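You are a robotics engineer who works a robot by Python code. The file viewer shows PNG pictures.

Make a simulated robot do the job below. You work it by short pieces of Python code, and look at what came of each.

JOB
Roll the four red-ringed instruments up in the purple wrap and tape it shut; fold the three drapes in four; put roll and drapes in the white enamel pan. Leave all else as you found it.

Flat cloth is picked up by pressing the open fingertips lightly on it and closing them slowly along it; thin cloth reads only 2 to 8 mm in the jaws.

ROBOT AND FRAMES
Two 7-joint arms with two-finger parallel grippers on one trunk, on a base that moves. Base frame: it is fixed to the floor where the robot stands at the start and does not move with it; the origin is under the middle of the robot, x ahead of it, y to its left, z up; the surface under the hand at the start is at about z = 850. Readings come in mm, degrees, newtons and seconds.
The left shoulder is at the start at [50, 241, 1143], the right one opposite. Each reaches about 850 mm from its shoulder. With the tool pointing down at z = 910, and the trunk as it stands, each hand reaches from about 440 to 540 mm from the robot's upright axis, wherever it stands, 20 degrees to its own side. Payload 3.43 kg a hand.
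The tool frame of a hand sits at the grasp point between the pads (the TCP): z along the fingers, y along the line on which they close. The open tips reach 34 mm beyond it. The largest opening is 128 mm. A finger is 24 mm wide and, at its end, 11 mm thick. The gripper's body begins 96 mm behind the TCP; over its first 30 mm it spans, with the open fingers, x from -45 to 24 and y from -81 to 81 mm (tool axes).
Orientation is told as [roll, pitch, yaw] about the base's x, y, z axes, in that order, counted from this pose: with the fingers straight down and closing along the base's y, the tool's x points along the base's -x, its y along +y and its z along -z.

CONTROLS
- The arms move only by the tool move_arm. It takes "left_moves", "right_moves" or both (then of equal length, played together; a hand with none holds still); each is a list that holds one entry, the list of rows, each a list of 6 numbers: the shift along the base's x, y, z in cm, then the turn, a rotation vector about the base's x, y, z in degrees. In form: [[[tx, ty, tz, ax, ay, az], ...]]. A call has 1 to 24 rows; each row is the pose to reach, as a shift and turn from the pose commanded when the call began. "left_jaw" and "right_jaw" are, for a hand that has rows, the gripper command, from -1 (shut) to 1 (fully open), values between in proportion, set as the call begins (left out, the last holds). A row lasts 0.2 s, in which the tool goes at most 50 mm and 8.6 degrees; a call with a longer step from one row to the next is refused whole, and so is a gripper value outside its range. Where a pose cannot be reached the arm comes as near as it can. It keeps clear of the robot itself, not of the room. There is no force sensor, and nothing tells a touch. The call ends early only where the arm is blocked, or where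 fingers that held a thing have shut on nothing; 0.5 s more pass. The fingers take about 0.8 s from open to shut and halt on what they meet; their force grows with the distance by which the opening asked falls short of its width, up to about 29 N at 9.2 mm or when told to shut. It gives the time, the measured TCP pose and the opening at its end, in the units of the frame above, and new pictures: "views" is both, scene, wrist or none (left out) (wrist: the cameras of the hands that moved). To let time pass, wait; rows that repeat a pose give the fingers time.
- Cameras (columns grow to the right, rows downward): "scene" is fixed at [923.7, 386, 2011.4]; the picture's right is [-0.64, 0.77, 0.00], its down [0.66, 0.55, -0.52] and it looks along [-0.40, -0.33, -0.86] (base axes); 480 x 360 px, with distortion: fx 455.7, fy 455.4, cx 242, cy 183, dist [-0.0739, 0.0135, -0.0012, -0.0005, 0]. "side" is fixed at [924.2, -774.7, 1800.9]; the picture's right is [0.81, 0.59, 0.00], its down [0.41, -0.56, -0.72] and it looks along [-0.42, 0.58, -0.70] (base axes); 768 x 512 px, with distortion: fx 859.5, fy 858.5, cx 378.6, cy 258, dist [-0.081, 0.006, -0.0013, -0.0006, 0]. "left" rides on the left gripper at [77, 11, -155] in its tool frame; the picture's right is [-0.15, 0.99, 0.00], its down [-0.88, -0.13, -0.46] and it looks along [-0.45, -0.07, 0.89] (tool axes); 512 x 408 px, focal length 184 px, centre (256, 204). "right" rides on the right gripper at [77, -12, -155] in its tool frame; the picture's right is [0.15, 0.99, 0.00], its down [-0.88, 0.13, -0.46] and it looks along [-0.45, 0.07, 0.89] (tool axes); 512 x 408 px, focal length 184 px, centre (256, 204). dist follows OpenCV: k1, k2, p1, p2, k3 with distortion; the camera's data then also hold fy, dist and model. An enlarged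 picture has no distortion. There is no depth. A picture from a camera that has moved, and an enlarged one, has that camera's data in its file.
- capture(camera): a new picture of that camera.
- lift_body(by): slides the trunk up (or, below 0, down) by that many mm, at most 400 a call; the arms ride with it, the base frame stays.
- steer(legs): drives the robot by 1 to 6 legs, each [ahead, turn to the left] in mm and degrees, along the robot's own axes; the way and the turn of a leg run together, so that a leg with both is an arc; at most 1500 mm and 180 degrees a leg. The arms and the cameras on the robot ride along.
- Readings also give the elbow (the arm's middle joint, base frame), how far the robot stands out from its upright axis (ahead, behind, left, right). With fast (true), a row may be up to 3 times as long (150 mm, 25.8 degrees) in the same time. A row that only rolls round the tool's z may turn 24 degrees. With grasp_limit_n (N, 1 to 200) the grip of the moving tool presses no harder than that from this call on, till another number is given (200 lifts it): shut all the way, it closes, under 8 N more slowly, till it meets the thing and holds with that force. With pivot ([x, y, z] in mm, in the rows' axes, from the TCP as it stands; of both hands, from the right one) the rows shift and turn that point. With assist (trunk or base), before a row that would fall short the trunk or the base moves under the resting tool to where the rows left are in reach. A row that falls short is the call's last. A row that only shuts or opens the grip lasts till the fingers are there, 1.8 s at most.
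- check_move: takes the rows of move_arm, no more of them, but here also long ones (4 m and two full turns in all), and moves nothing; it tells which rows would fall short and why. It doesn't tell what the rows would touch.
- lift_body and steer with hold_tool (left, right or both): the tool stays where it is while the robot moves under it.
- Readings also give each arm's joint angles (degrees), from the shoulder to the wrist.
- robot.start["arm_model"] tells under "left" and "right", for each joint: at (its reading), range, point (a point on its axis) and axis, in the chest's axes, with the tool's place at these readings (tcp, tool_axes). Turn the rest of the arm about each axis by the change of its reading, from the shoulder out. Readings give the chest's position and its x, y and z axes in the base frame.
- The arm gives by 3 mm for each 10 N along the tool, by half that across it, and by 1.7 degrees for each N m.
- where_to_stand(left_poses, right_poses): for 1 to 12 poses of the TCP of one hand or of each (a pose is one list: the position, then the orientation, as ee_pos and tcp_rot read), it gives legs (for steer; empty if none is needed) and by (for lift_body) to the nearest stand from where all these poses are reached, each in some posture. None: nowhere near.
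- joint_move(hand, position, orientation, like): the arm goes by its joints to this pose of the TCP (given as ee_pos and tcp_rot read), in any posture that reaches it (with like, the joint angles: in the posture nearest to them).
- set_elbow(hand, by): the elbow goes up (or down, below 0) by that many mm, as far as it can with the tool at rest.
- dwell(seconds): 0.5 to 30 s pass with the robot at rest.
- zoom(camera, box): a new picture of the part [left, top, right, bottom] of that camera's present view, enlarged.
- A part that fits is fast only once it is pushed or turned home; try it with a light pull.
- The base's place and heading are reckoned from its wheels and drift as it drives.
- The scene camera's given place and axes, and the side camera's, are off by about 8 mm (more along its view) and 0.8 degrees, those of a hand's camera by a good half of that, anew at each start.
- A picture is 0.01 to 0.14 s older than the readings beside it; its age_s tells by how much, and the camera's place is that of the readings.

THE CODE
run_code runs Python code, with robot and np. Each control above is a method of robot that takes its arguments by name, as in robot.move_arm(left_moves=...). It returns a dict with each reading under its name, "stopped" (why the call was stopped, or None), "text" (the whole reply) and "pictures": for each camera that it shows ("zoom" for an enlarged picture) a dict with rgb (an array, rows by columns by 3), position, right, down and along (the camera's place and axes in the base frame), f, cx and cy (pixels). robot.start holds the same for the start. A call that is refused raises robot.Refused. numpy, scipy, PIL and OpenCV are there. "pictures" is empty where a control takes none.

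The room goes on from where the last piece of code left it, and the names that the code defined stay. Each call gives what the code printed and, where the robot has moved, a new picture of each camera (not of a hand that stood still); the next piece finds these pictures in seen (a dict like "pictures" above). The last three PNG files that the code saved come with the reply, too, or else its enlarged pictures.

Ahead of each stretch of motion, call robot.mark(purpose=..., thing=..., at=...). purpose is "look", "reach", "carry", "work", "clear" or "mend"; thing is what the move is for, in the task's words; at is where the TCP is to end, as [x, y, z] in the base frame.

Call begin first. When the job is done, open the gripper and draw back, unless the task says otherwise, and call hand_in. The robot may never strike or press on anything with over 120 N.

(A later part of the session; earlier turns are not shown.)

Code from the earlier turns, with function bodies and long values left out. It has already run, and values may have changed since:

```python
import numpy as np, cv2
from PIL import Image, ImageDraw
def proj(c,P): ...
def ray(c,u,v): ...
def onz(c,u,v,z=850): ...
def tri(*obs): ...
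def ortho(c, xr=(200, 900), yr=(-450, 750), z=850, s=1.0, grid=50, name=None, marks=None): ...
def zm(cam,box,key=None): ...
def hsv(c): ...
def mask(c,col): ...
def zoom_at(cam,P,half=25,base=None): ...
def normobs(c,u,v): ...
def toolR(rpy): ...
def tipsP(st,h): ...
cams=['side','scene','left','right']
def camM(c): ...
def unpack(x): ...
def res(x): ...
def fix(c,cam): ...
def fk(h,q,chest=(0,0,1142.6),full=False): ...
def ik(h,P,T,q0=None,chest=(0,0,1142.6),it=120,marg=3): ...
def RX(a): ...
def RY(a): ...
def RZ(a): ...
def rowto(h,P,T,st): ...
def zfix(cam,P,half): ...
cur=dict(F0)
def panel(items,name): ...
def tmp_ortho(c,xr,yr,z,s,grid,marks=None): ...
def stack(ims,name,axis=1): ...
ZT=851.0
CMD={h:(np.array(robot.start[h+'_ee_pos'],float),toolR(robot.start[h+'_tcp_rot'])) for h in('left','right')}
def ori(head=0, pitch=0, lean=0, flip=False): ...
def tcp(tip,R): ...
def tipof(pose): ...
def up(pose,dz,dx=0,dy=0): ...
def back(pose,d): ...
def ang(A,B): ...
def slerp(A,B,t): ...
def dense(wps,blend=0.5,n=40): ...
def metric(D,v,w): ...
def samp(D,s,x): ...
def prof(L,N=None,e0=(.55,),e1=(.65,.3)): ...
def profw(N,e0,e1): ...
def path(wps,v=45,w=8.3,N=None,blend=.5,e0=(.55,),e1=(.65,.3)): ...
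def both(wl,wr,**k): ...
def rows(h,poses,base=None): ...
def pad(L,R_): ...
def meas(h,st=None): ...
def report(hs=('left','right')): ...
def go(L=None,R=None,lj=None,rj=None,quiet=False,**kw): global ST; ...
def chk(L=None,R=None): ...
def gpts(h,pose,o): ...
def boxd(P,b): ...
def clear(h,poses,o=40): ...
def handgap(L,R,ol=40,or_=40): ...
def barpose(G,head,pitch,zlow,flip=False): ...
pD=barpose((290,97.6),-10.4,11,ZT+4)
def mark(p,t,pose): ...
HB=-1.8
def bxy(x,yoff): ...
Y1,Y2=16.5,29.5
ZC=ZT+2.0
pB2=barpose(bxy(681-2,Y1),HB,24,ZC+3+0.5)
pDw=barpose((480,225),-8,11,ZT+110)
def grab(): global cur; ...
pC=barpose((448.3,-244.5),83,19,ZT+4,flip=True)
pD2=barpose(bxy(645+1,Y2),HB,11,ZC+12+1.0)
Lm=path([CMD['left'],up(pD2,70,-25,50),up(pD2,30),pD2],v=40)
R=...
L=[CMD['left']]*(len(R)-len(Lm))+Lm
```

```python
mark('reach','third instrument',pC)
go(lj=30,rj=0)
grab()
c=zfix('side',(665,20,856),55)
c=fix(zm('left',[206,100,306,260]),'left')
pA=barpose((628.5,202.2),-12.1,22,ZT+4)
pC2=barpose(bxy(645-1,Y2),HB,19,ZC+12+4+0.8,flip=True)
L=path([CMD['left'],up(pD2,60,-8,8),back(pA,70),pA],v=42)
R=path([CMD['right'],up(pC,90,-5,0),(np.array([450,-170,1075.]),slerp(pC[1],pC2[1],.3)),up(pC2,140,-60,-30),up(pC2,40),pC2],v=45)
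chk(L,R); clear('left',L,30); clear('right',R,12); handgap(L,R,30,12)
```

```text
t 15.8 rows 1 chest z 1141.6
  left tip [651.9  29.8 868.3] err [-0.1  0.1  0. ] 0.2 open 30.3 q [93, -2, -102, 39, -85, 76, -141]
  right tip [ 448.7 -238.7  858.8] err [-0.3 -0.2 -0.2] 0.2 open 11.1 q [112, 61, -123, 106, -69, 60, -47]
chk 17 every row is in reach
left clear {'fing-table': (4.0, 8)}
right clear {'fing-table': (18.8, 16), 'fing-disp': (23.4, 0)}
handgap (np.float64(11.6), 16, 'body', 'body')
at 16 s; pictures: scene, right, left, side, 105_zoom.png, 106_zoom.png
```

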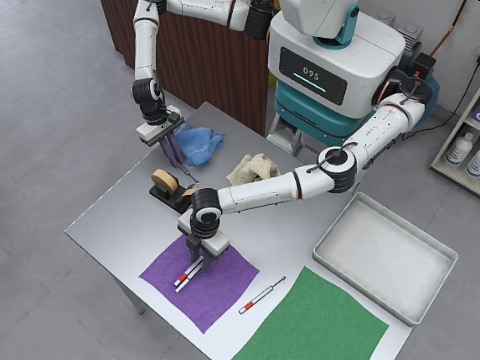

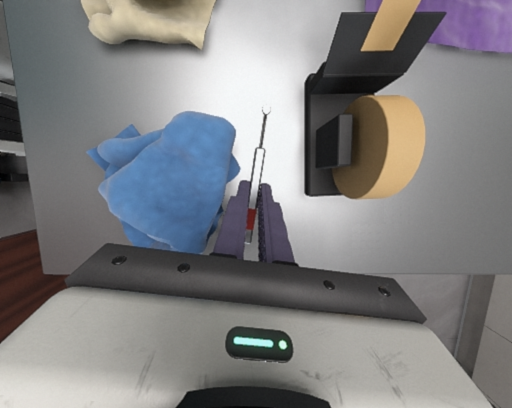

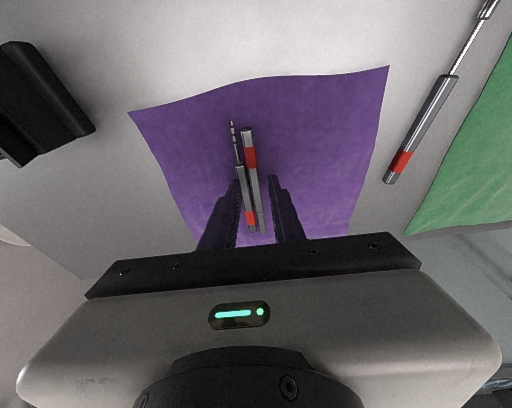

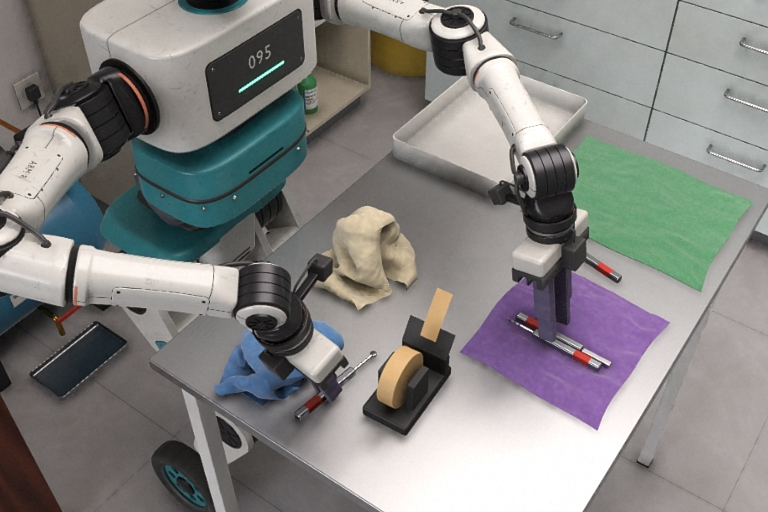

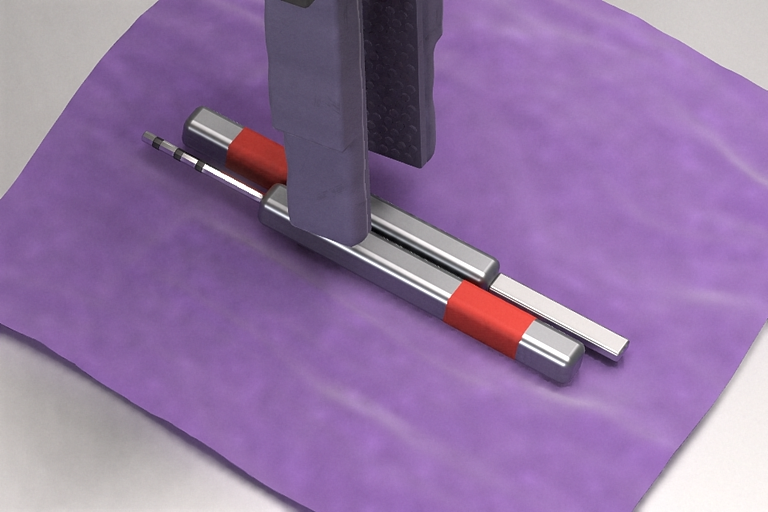

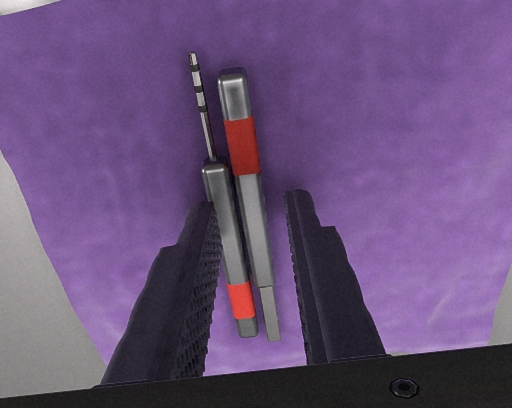

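```python
cl=fix(zm('left',[216,110,286,245]),'left'); cs=zfix('side',(665,20,856),55); cc=zfix('scene',(690,20,860),35)
stack([tmp_ortho(c,(570,760),(-5,55),864,5,10) for c in(cl,cs,cc)],'pair.png')
```

```text
at 16 s; pictures: _t.png, pair.png
```

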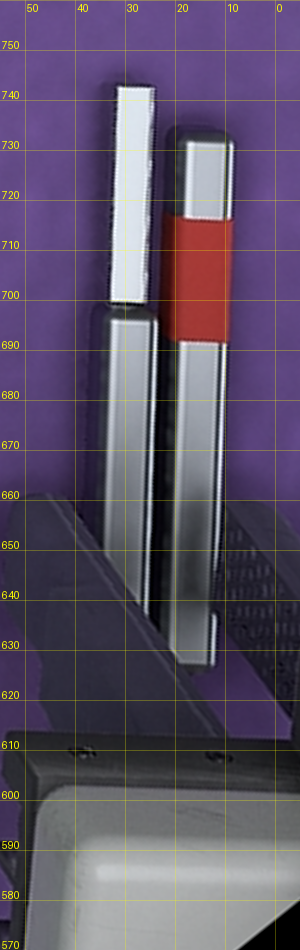

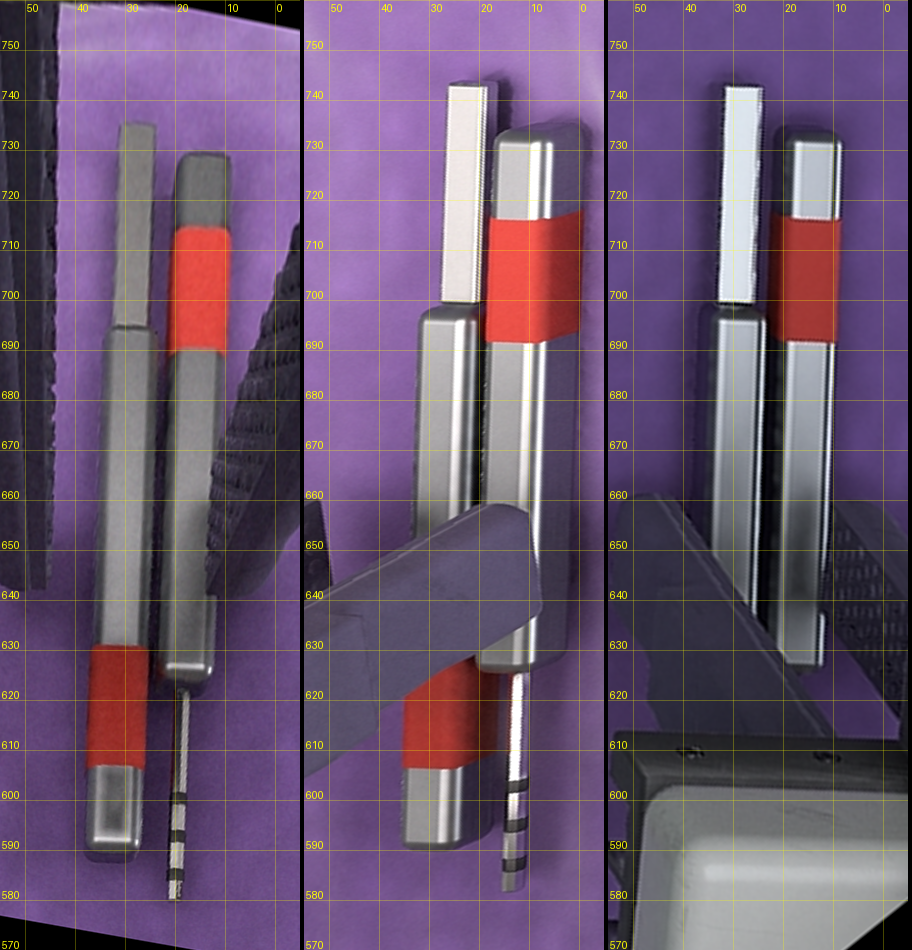

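```python
pC2=barpose((644,30.8),HB,19,869.2,flip=True)
R=path([CMD['right'],up(pC,90,-5,0),(np.array([450,-170,1075.]),slerp(pC[1],pC2[1],.3)),up(pC2,140,-60,-30),up(pC2,40),pC2],v=45)
L=path([CMD['left'],up(pD2,60,-8,8),back(pA,70),pA],N=12)
mark('carry','third instrument onto the wrap',pC2)
go(L,R)
grab()
c=zfix('side',(665,20,866),55)
c=fix(zm('right',[206,100,306,260]),'right')
```

```text
t 19.8 rows 17 chest z 1142.6
  left tip [634.1 201.  859.6] err [-0.2  0.1  0.1] 0.1 open 30.3 q [96, 37, -106, 82, -96, 60, -144]
  right tip [650.2  30.7 872.6] err [ 0.2  0.1 -0.6] 0.3 open 11.1 q [101, -10, -122, 43, -73, 64, 54]
at 20 s; pictures: scene, right, left, side, 117_zoom.png, 118_zoom.png
```

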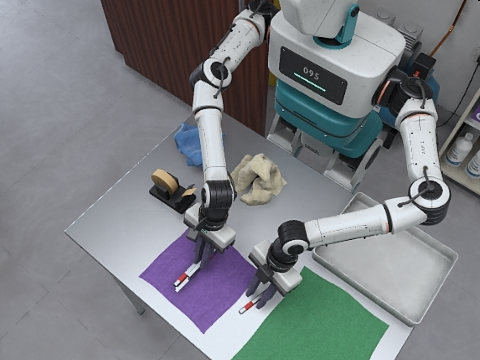

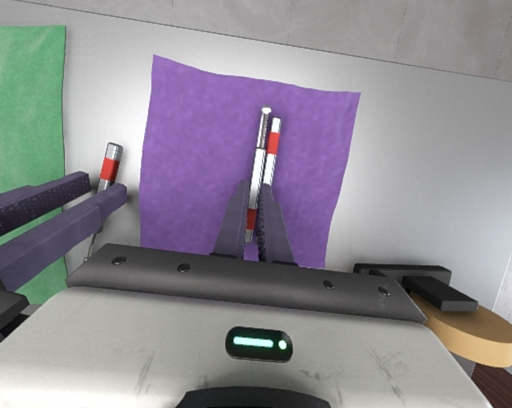

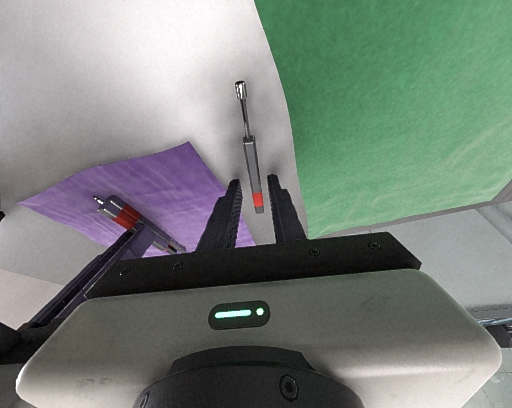

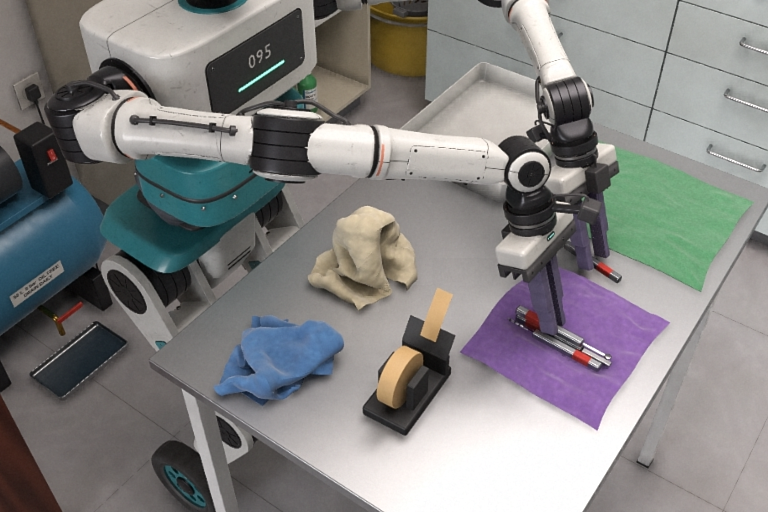

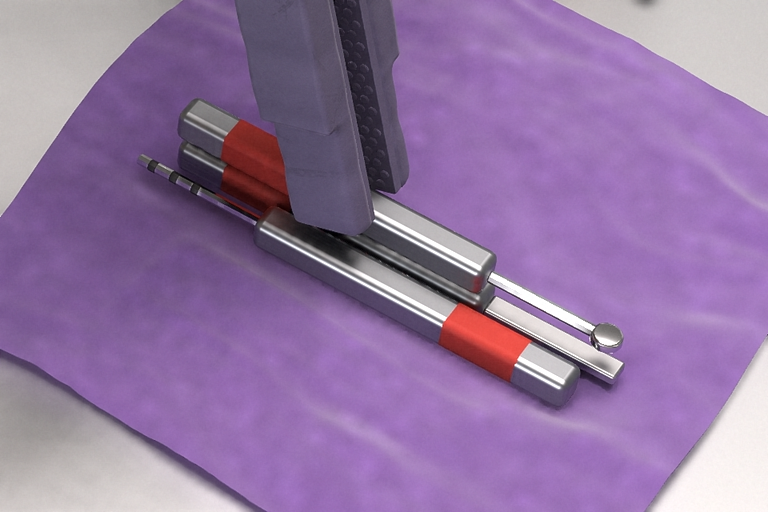

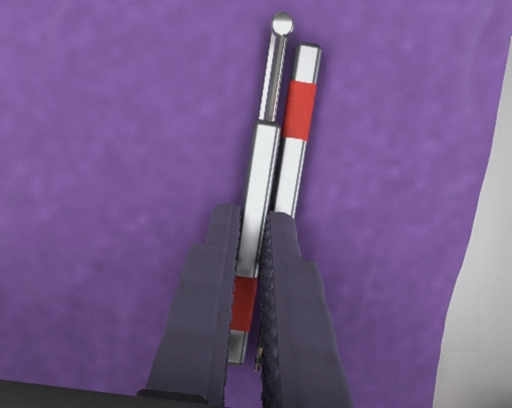

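```python
mark('reach','fourth instrument',pA)
go(lj=0,rj=26)
pA2=barpose((679.5,15.8),HB,22,876.6)
pRw=tcp((685,-165,935),ori(0,14,-35,True))
R=path([CMD['right'],up(pC2,60,-5,0),up(pC2,90,15,-90),pRw],v=45)
Lm=path([CMD['left'],up(pA,75,5,-10),up(pA2,65,0,25),up(pA2,25),pA2],v=38)
L=[CMD['left']]*2+Lm
chk(L,R); clear('left',L,12); clear('right',R,26); handgap(L,R,12,26)
```

```text
t 21.5 rows 1 chest z 1142.6
  left tip [634.  201.  859.6] err [-0.3  0.1  0.1] 0.1 open 11.1 q [96, 37, -106, 82, -96, 60, -144]
  right tip [650.   30.9 873. ] err [ 0.1  0.3 -0.1] 0.2 open 26.3 q [101, -10, -122, 43, -73, 64, 54]
chk 12 every row is in reach
left clear {'fing-table': (4.0, 0)}
right clear {}
handgap (np.float64(13.7), 0, 'body', 'body')
at 22 s; pictures: scene, right, left, side
```

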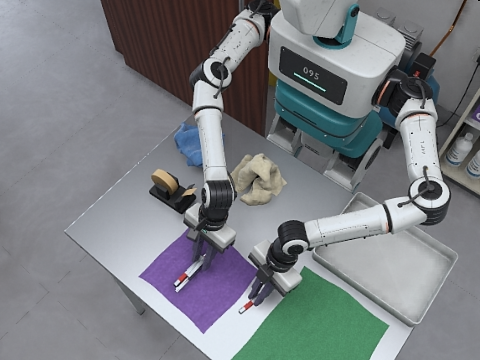

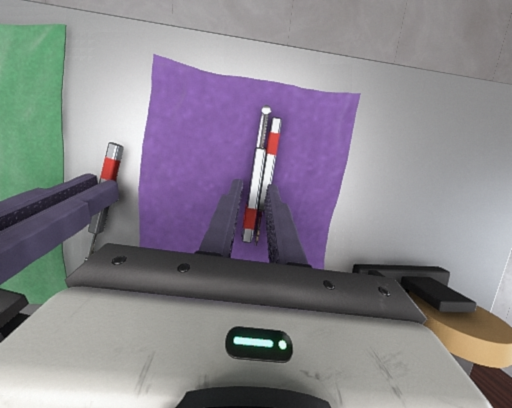

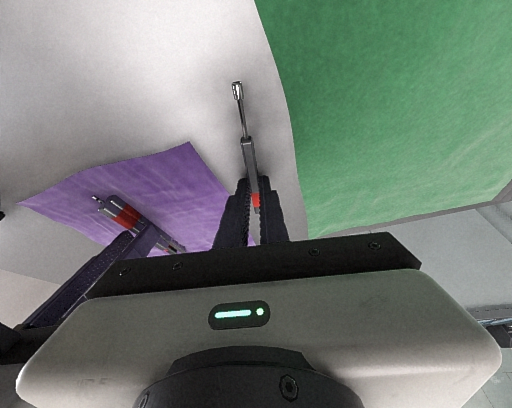

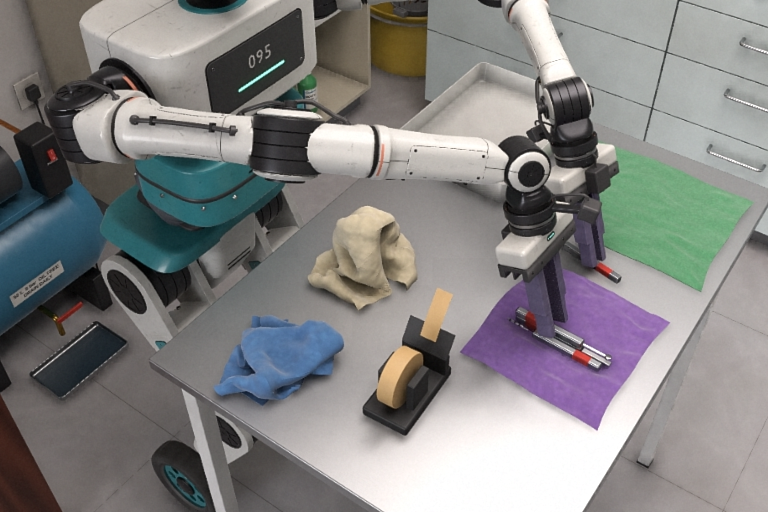

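```python
mark('carry','fourth instrument onto the wrap',pA2)
go(L,R)
grab()
c=zfix('side',(665,20,866),55)
c=fix(zm('left',[206,70,306,250]),'left')
c=zfix('right',(690,20,870),35)
```

```text
t 24.4 rows 12 chest z 1142.8
  left tip [685.4  15.9 880.7] err [-0.1  0.2 -0.4] 0.3 open 11.1 q [95, -2, -105, 45, -92, 68, -133]
  right tip [ 684.9 -164.9  934.9] err [-0.2  0.  -0.1] 0.3 open 26.3 q [94, 31, -99, 48, -52, 64, 13]
at 24 s; pictures: scene, right, left, side, 128_zoom.png, 129_zoom.png, 130_zoom.png
```

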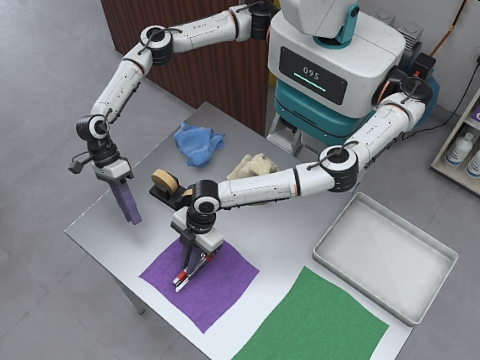

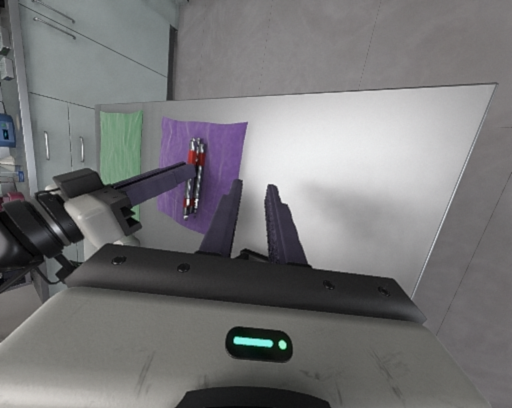

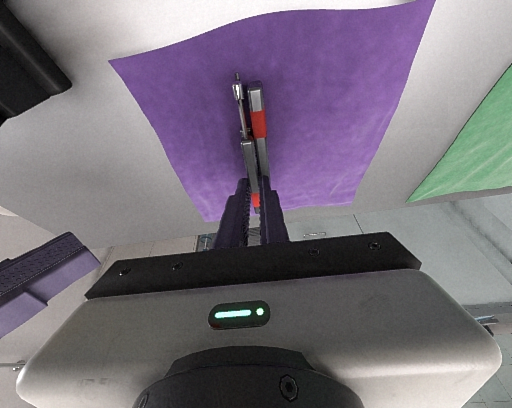

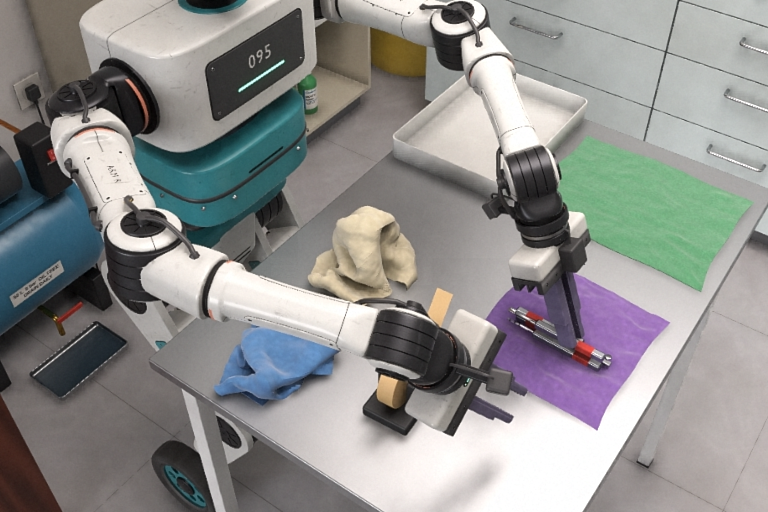

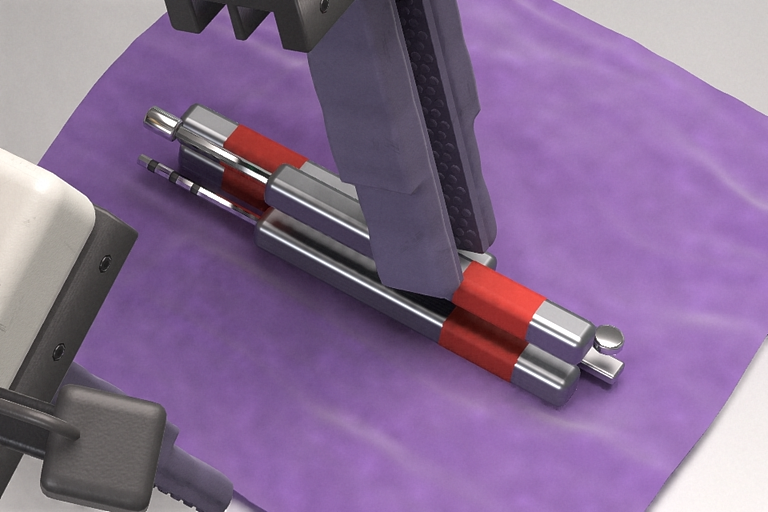

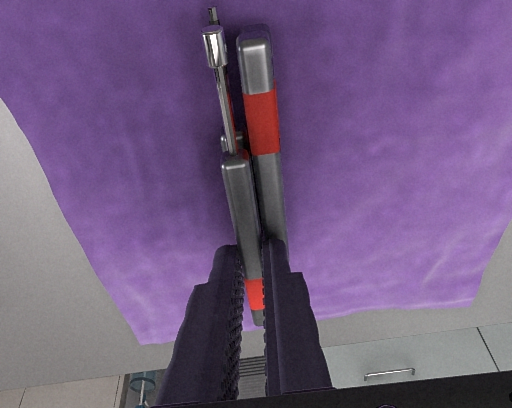

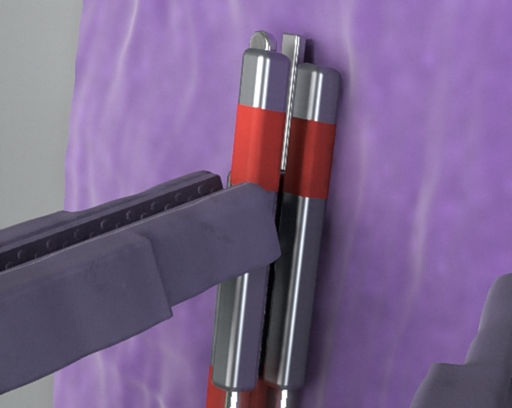

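```python
mark('clear','fourth instrument',pA2)
go(lj=32)
grab()
c=zfix('side',(665,20,866),55)
c=fix(zm('left',[206,70,306,250]),'left')
```

```text
t 25.1 rows 1 chest z 1142.8
  left tip [685.4  16.  880.7] err [-0.1  0.3 -0.4] 0.3 open 32.2 q [95, -1, -105, 45, -92, 68, -133]
at 25 s; pictures: scene, left, side, 137_zoom.png, 138_zoom.png
```

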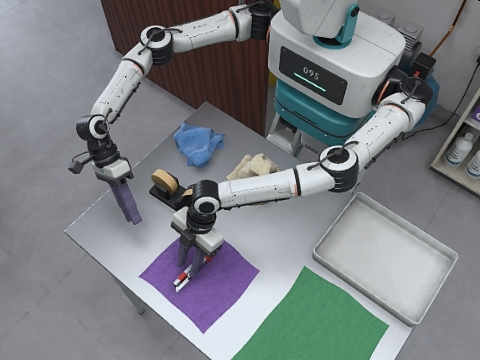

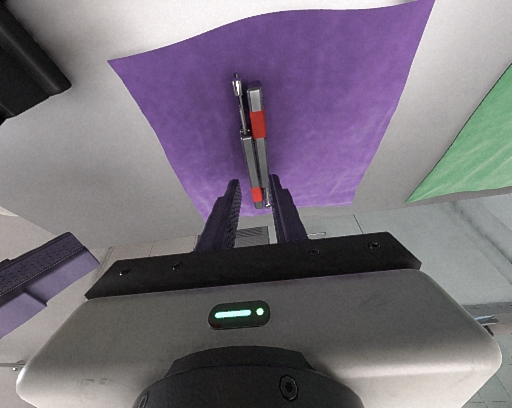

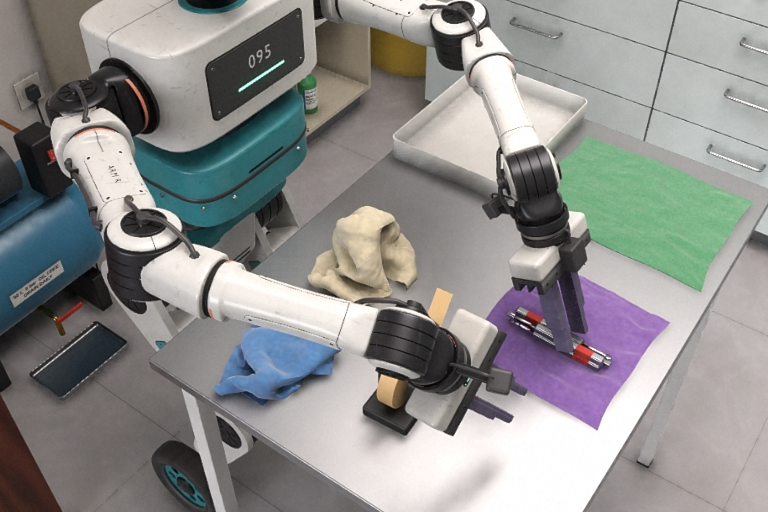

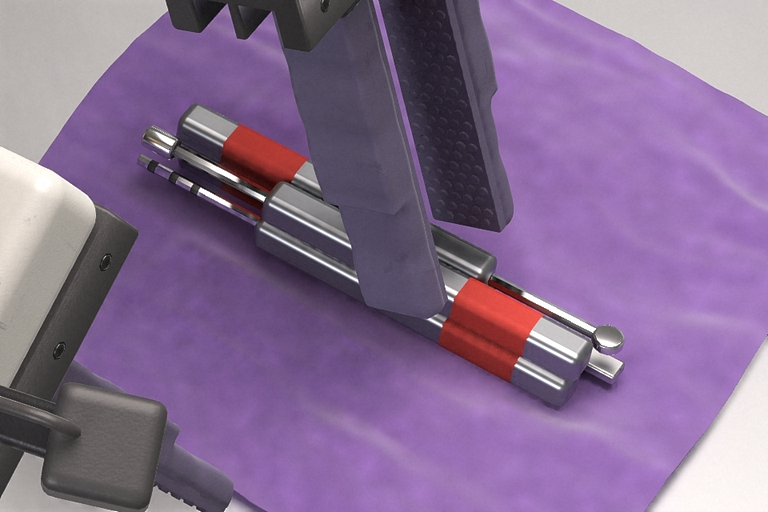

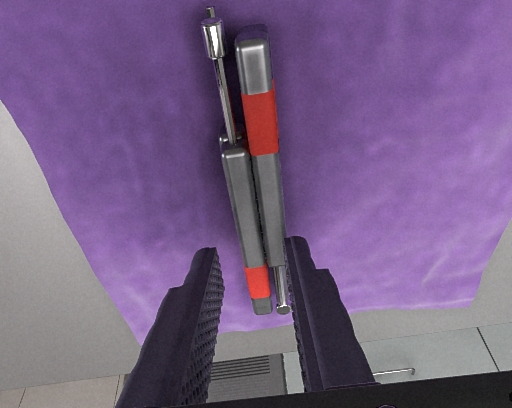

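```python
def lowpose(xy,head,pitch,zlow,lean=0,flip=False):
    # xy: where the lowest corner of the fingertips (middle between the fingers) is to be
    R=ori(head,pitch,lean,flip); d=np.array([np.cos(np.radians(head)),np.sin(np.radians(head))])
    return tcp((*(np.array(xy)+d*10*np.cos(np.radians(pitch))),zlow+12*np.sin(np.radians(pitch))),R)
pP=lowpose((658,-56.5),HB,23,849.5)
L=path([CMD['left'],up(pA2,22,0,-2),up(pP,45,0,5),up(pP,15),pP],v=28,e1=(.5,.2))
chk(L,None); clear('left',L,28); handgap(L,[CMD['right']],28,26)
```

```text
chk 7 every row is in reach
left clear {'fing-table': (-1.5, 6), 'body-disp': (24.5, 6), 'cam-tape': (18.6, 6)}
handgap (np.float64(25.9), 6, 'body', 'fing')
at 25 s; pictures: scene, side
```

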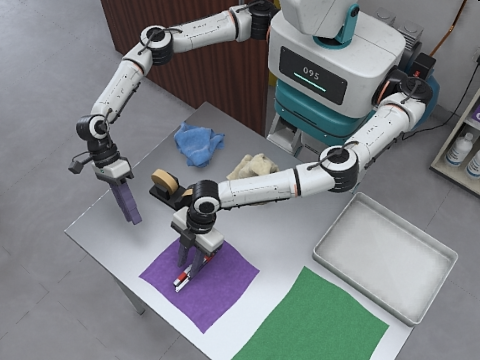

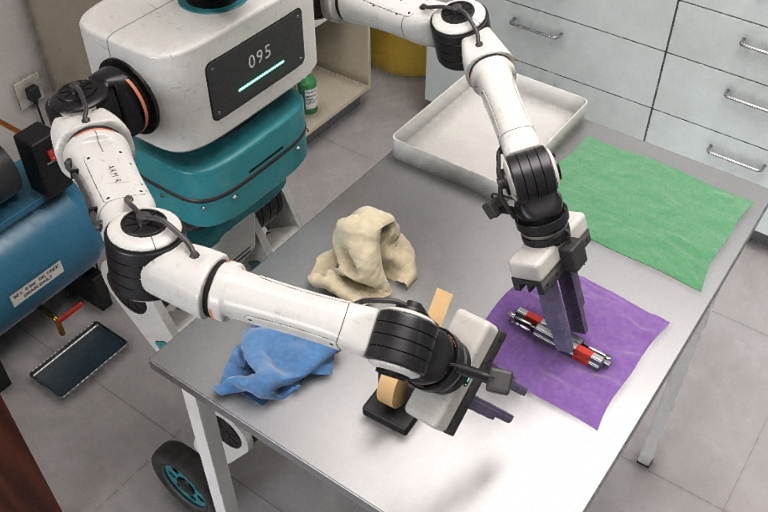

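```python
mark('reach','edge of the purple wrap',pP)
go(L,None,lj=28)
grab()
c=fix(zm('left',[186,110,326,250]),'left')
c=zfix('right',(660,-56,852),30)
```

```text
t 26.9 rows 7 chest z 1142.9
  left tip [667.2 -57.  855.5] err [-0.  -0.1  1.3] 0.1 open 28.1 q [91, -13, -106, 36, -94, 66, -129]
at 27 s; pictures: scene, left, side, 147_zoom.png, 148_zoom.png
```

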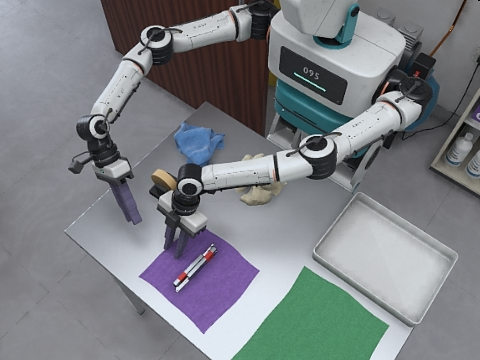

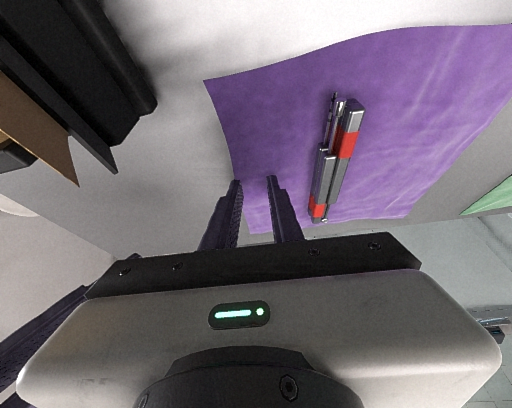

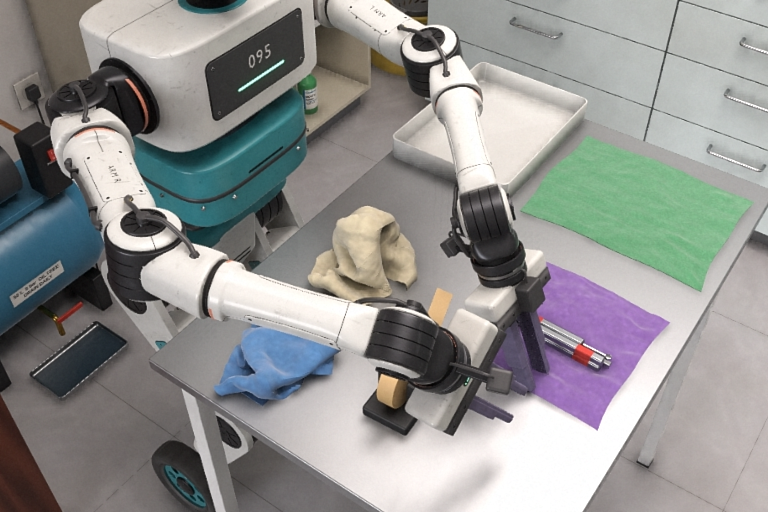

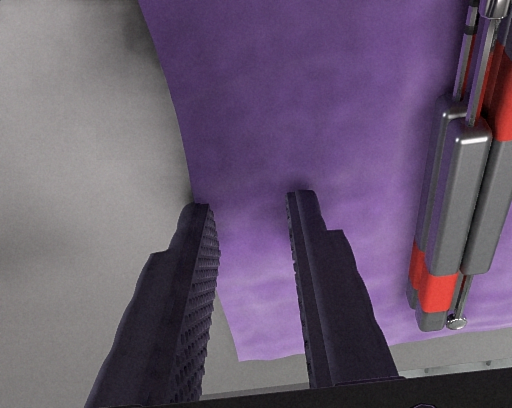

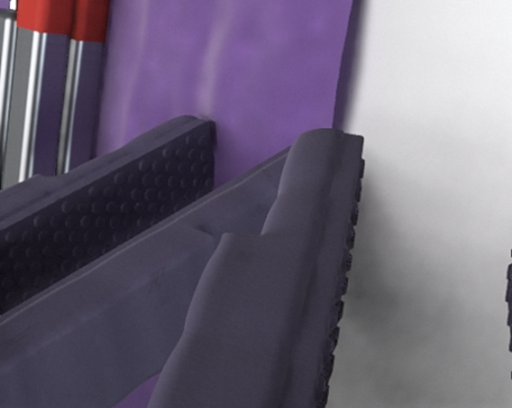

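```python
c=fix(zm('left',[0,40,160,200]),'left')
pP1=up(pP,0,0.3,11)
L=[up(pP,0,0.3*t,11*t) for t in (0.0,0.15,0.45,0.75,1.0,1.0)]
mark('work','pinch the edge of the purple wrap',pP1)
go(L,None,lj=0,grasp_limit_n=7)
grab()
c=fix(zm('left',[186,110,326,250]),'left')
c=zfix('right',(660,-46,852),40)
```

```text
t 30.1 rows 6 chest z 1142.8
  left tip [667.2 -46.2 855.5] err [-0.2 -0.4  1.3] 0.2 open 1.9 q [92, -10, -106, 40, -94, 66, -128]
at 30 s; pictures: scene, left, side, 150_zoom.png, 156_zoom.png, 157_zoom.png
```

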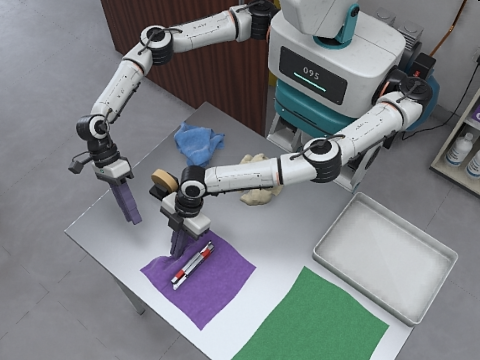

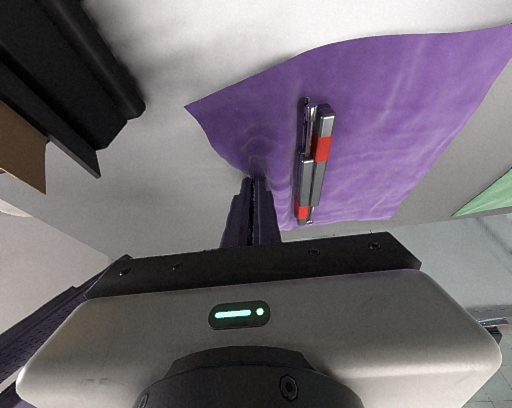

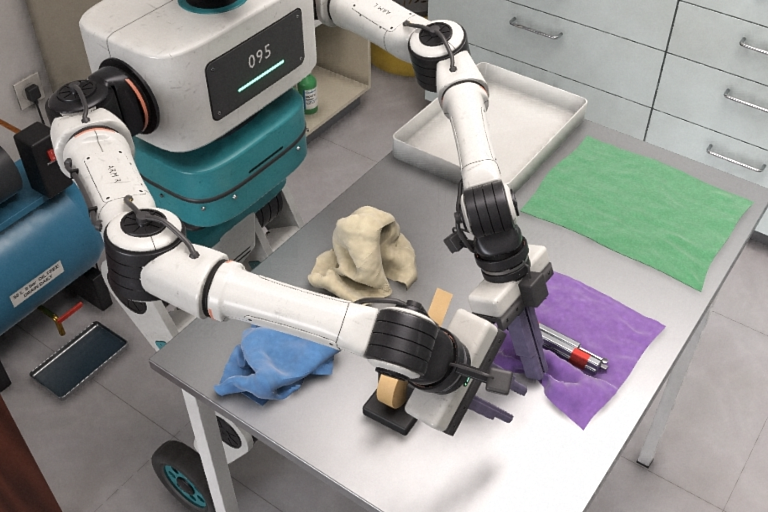

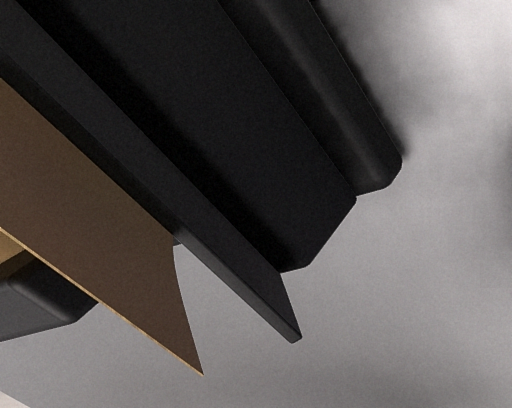

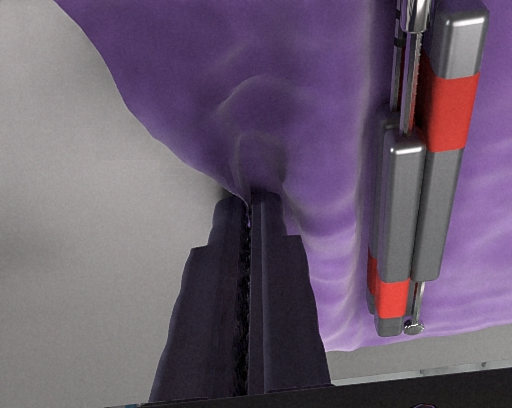

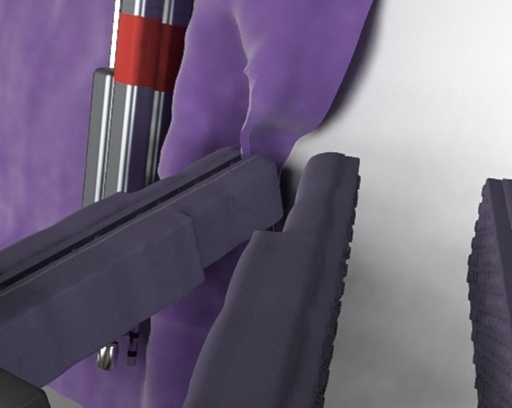

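```python
cl=fix(zm('left',[160,60,400,250]),'left'); cs=zfix('side',(665,20,856),90); cc=zfix('scene',(665,40,860),75)
stack([tmp_ortho(cl,(540,790),(-100,60),875,3,20),tmp_ortho(cc,(540,790),(-100,180),875,3,20)],'pair.png')
c=zfix('side',(700,-30,856),45)
Image.fromarray(c['rgb']).save('a.png')
c=zfix('right',(660,-30,856),60)
Image.fromarray(c['rgb']).save('b.png')
```

```text
at 30 s; pictures: pair.png, a.png, b.png
```

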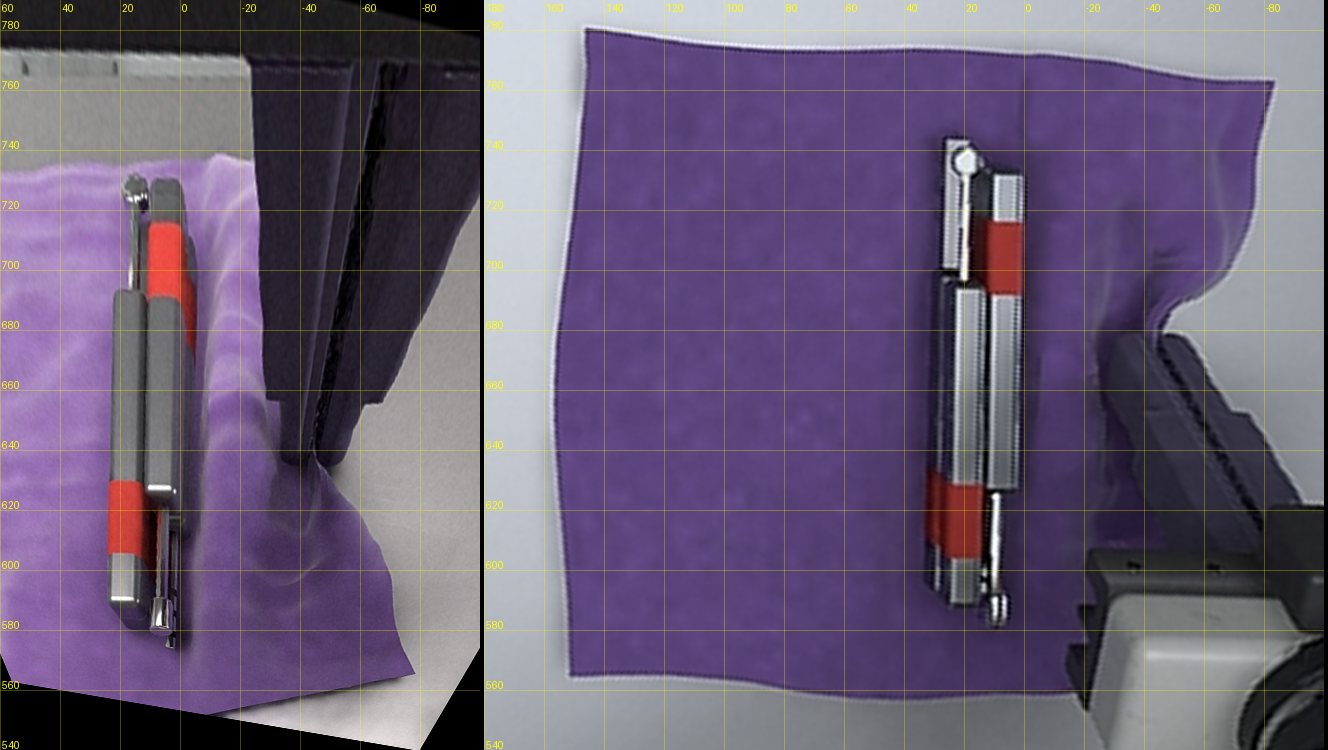

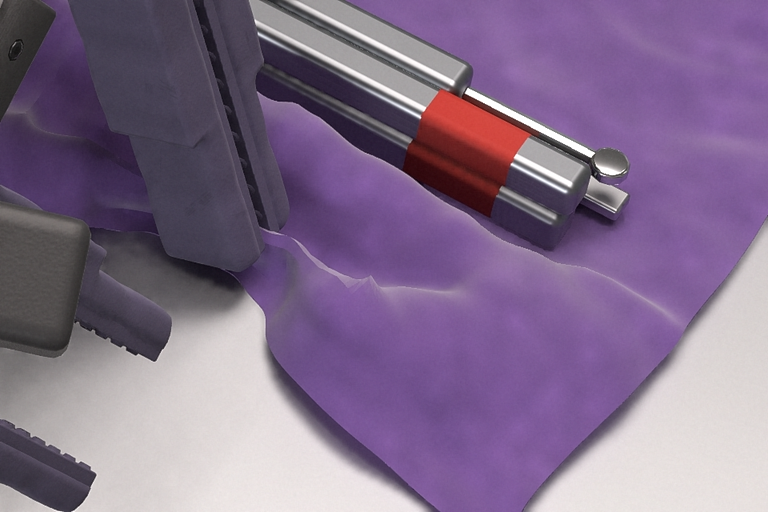

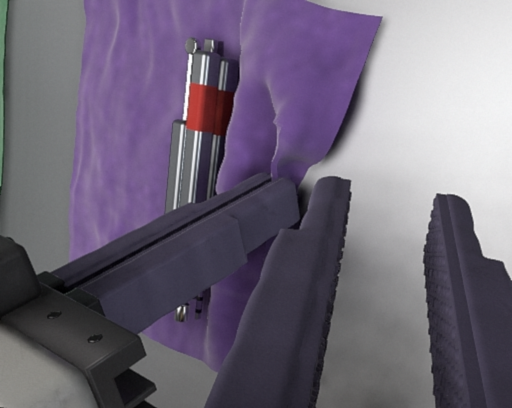

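```python
def pinchpose(P,head,pitch,lean=0,flip=False):
    # P: the pinch point (4 mm inside the lowest corner of the fingertips)
    R=ori(head,pitch,lean,flip); sx=-1 if flip else 1
    k=min(1,pitch/15)
    return (np.array(P,float)-R@np.array([sx*8*k,0,34]),R)
def pinchpt(pose,flip=False,pitch=23): return pose[0]+pose[1]@np.array([(-8 if flip else 8)*min(1,pitch/15),0,34])
print(pinchpt(CMD['left']))
wp=[CMD['left'],pinchpose((660,-41,876),HB,23,8),pinchpose((660,-18,898),HB,23,22),pinchpose((660,8,900),HB,23,36),pinchpose((660,27,886),HB,23,48)]
L=path(wp,v=40,w=6.5)
chk(L,None); clear('left',L,2); handgap(L,[CMD['right']],2,26)
mark('work','fold the wrap over the instruments',L[-1])
go(L,None,grasp_limit_n=20)
grab()
c=zfix('side',(665,0,866),85); Image.fromarray(c['rgb']).save('a.png')
c=zfix('right',(660,0,866),70); Image.fromarray(c['rgb']).save('b.png')
c=zfix('scene',(660,20,866),65); Image.fromarray(c['rgb']).save('c.png')
```

```text
[660.14010128 -45.55782751 851.06292451]
chk 9 every row is in reach
left clear {'fing-table': (8.7, 0)}
handgap (np.float64(51.6), 0, 'body', 'fing')
t 32.2 rows 9 chest z 1142.8
  left tip [668.4  29.6 888.5] err [0.9 0.4 0.4] 0.3 open 1.9 q [76, 31, -82, 69, -72, 41, -149]
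at 33 s; pictures: scene, left, side, a.png, b.png, c.png
```

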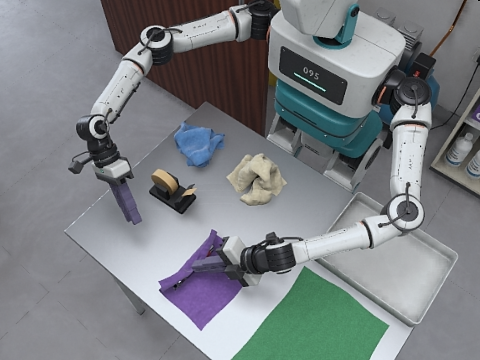

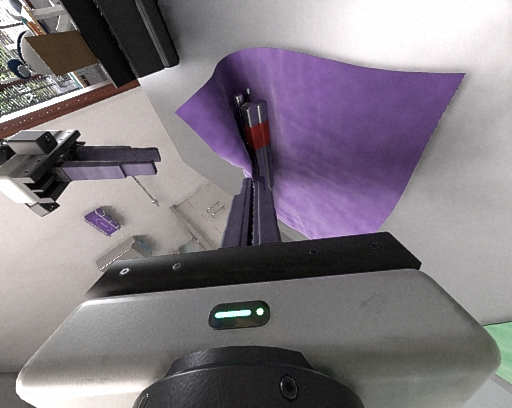

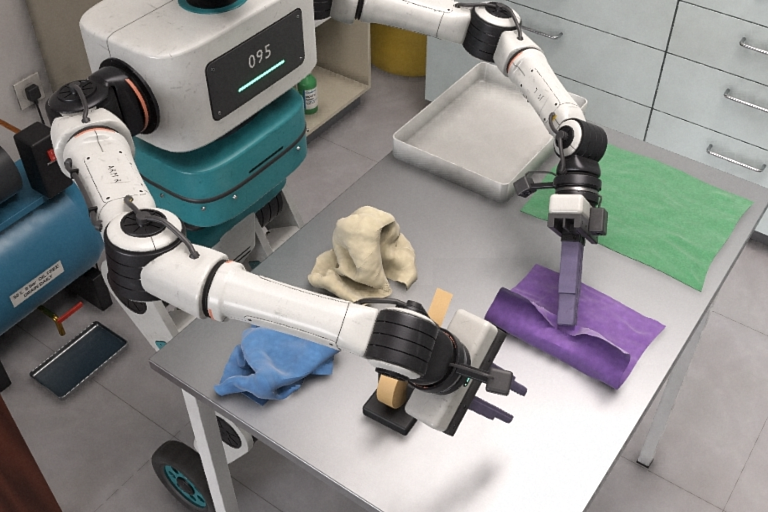

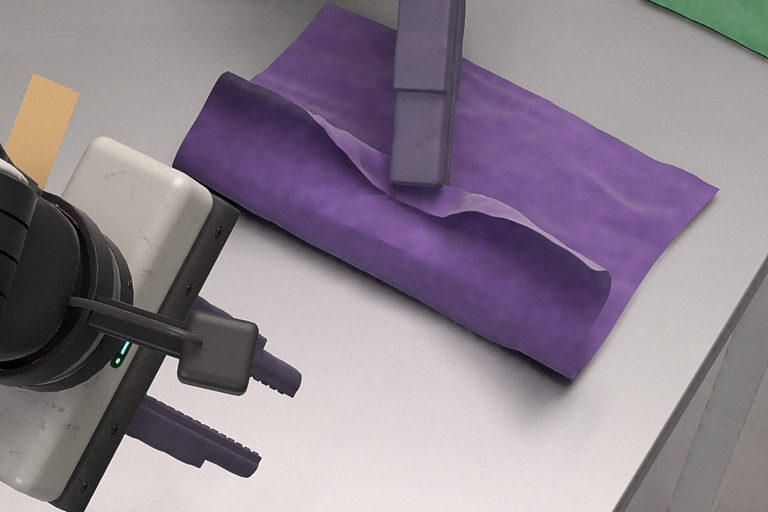

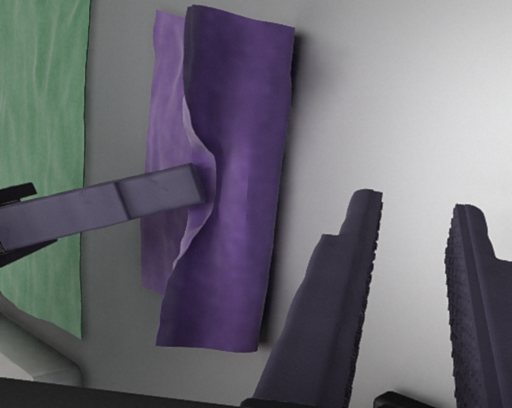

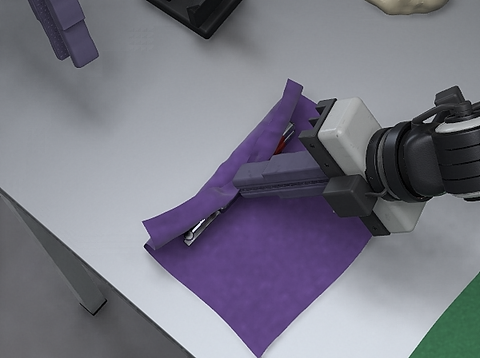

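```python
cs=zfix('side',(665,0,866),85); cr=zfix('right',(660,0,866),70); cc=zfix('scene',(660,20,866),65)
cl=fix(zm('left',[165,35,335,205]),'left'); Image.fromarray(cl['rgb']).resize((1024,816),Image.LANCZOS).save('a.png')
print('far corner',tri((cs,611,272),(cr,187,8),(cc,141,221)))
print('near corner',tri((cs,224,72),(cr,156,346),(cc,288,79)))
c=zfix('scene',(730,10,876),25); Image.fromarray(c['rgb']).resize((960,720),Image.LANCZOS).save('b.png')
```

```text
far corner (array([765.5,  -4.1, 928.8]), array([4.7, 1.8, 3.7]))
near corner (array([571.7,   6.8, 927.5]), array([2.3, 3. , 0.7]))
at 33 s; pictures: a.png, b.png
```

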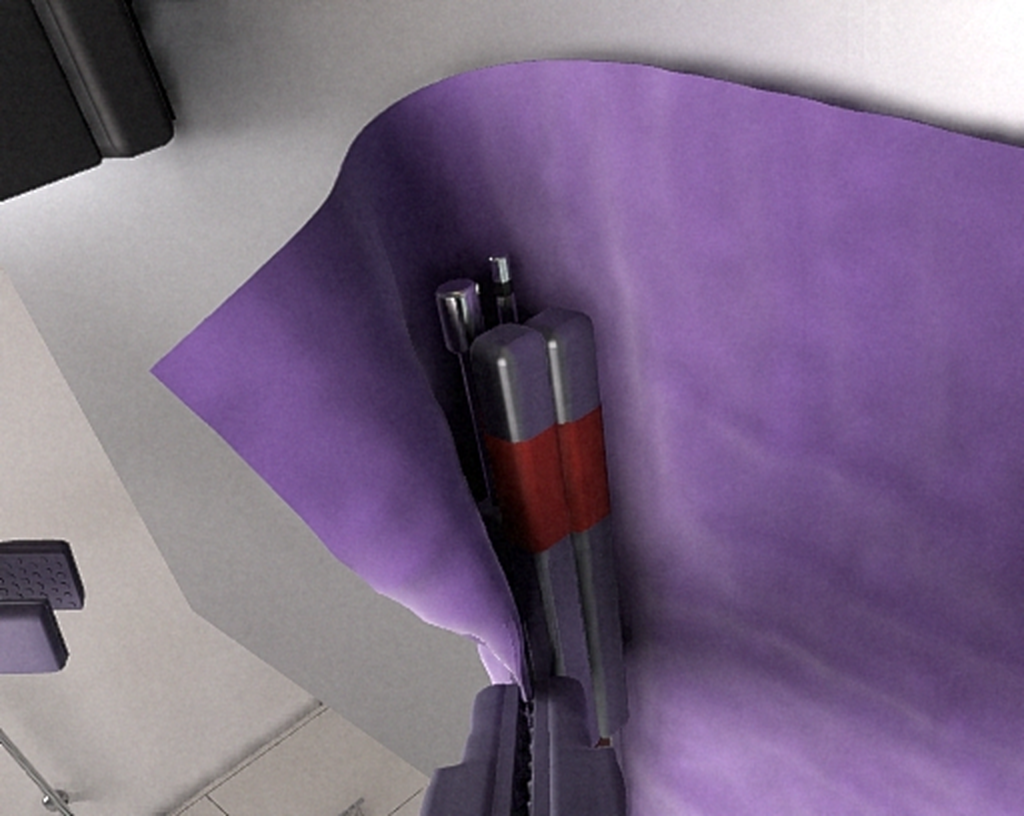

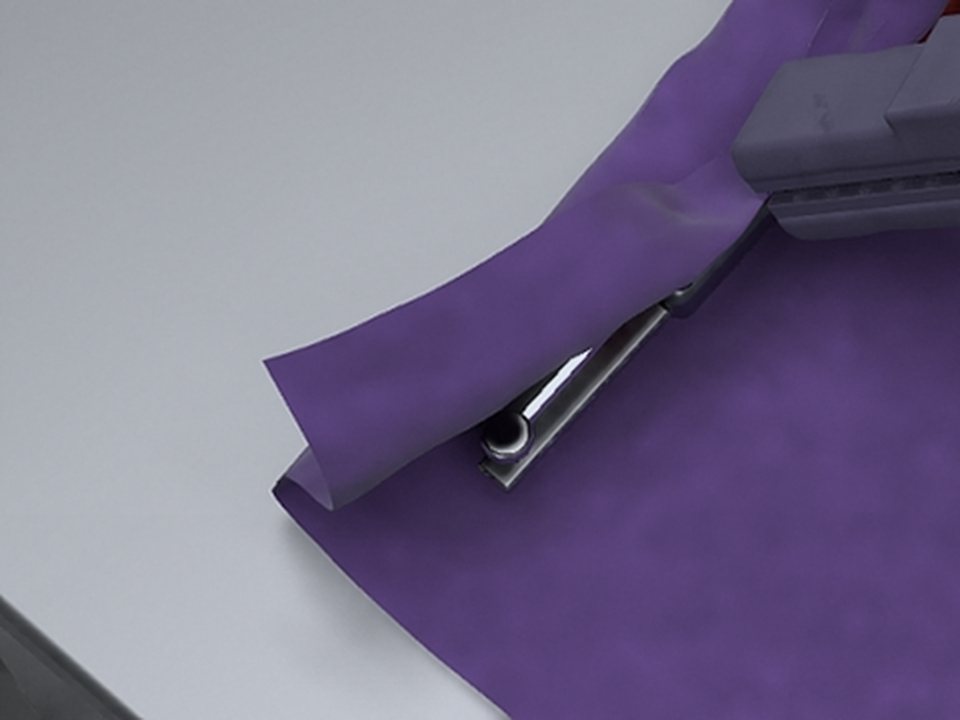

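```python
r=robot.capture(camera='side'); print(r['text'])
grab(); report()
cl=fix(zm('left',[165,35,335,205]),'left')
# profile of the wrap's near edge in the left camera, put on the plane x=560
def onx(c,u,v,x):
    d=ray(c,u,v); return c['position']+(x-c['position'][0])/d[0]*d
for u,v in[(1020,148),(800,95),(650,67),(550,60),(450,78),(380,115),(345,160),(325,205),(250,280),(152,371)]:
    print((u,v),onx(cl,u/2,v/2,561).round(0))
for n,(u,v),x in[('C butt',(510,345),591),('D butt',(565,325),591),('A head',(457,290),581),('B tip',(500,262),581)]:
    print(n,onx(cl,u/2,v/2,x).round(1))
c=zfix('side',(665,0,866),85)
```

```text
taken
  left tip [668.4  29.6 888.5] err [0.9 0.4 0.4] 0.3 open 1.9 q [76, 31, -82, 69, -72, 41, -149]
  right tip [ 684.9 -165.3  934.9] err [-0.2 -0.4 -0.1] 0.3 open 26.3 q [94, 31, -99, 48, -52, 64, 13]
(1020, 148) [561. 100. 853.]
(800, 95) [561.  58. 835.]
(650, 67) [561.  17. 822.]
(550, 60) [561. -13. 817.]
(450, 78) [561. -29. 830.]
(380, 115) [561. -22. 854.]
(345, 160) [561.  -3. 877.]
(325, 205) [561.  15. 894.]
(250, 280) [561.  31. 919.]
(152, 371) [561.  45. 941.]
C butt [591.   20.1 867.7]
D butt [591.   23.9 856.8]
A head [581.   13.3 871.9]
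B tip [581.   11.2 859.2]
at 33 s; pictures: 184_zoom.png, 185_zoom.png
```

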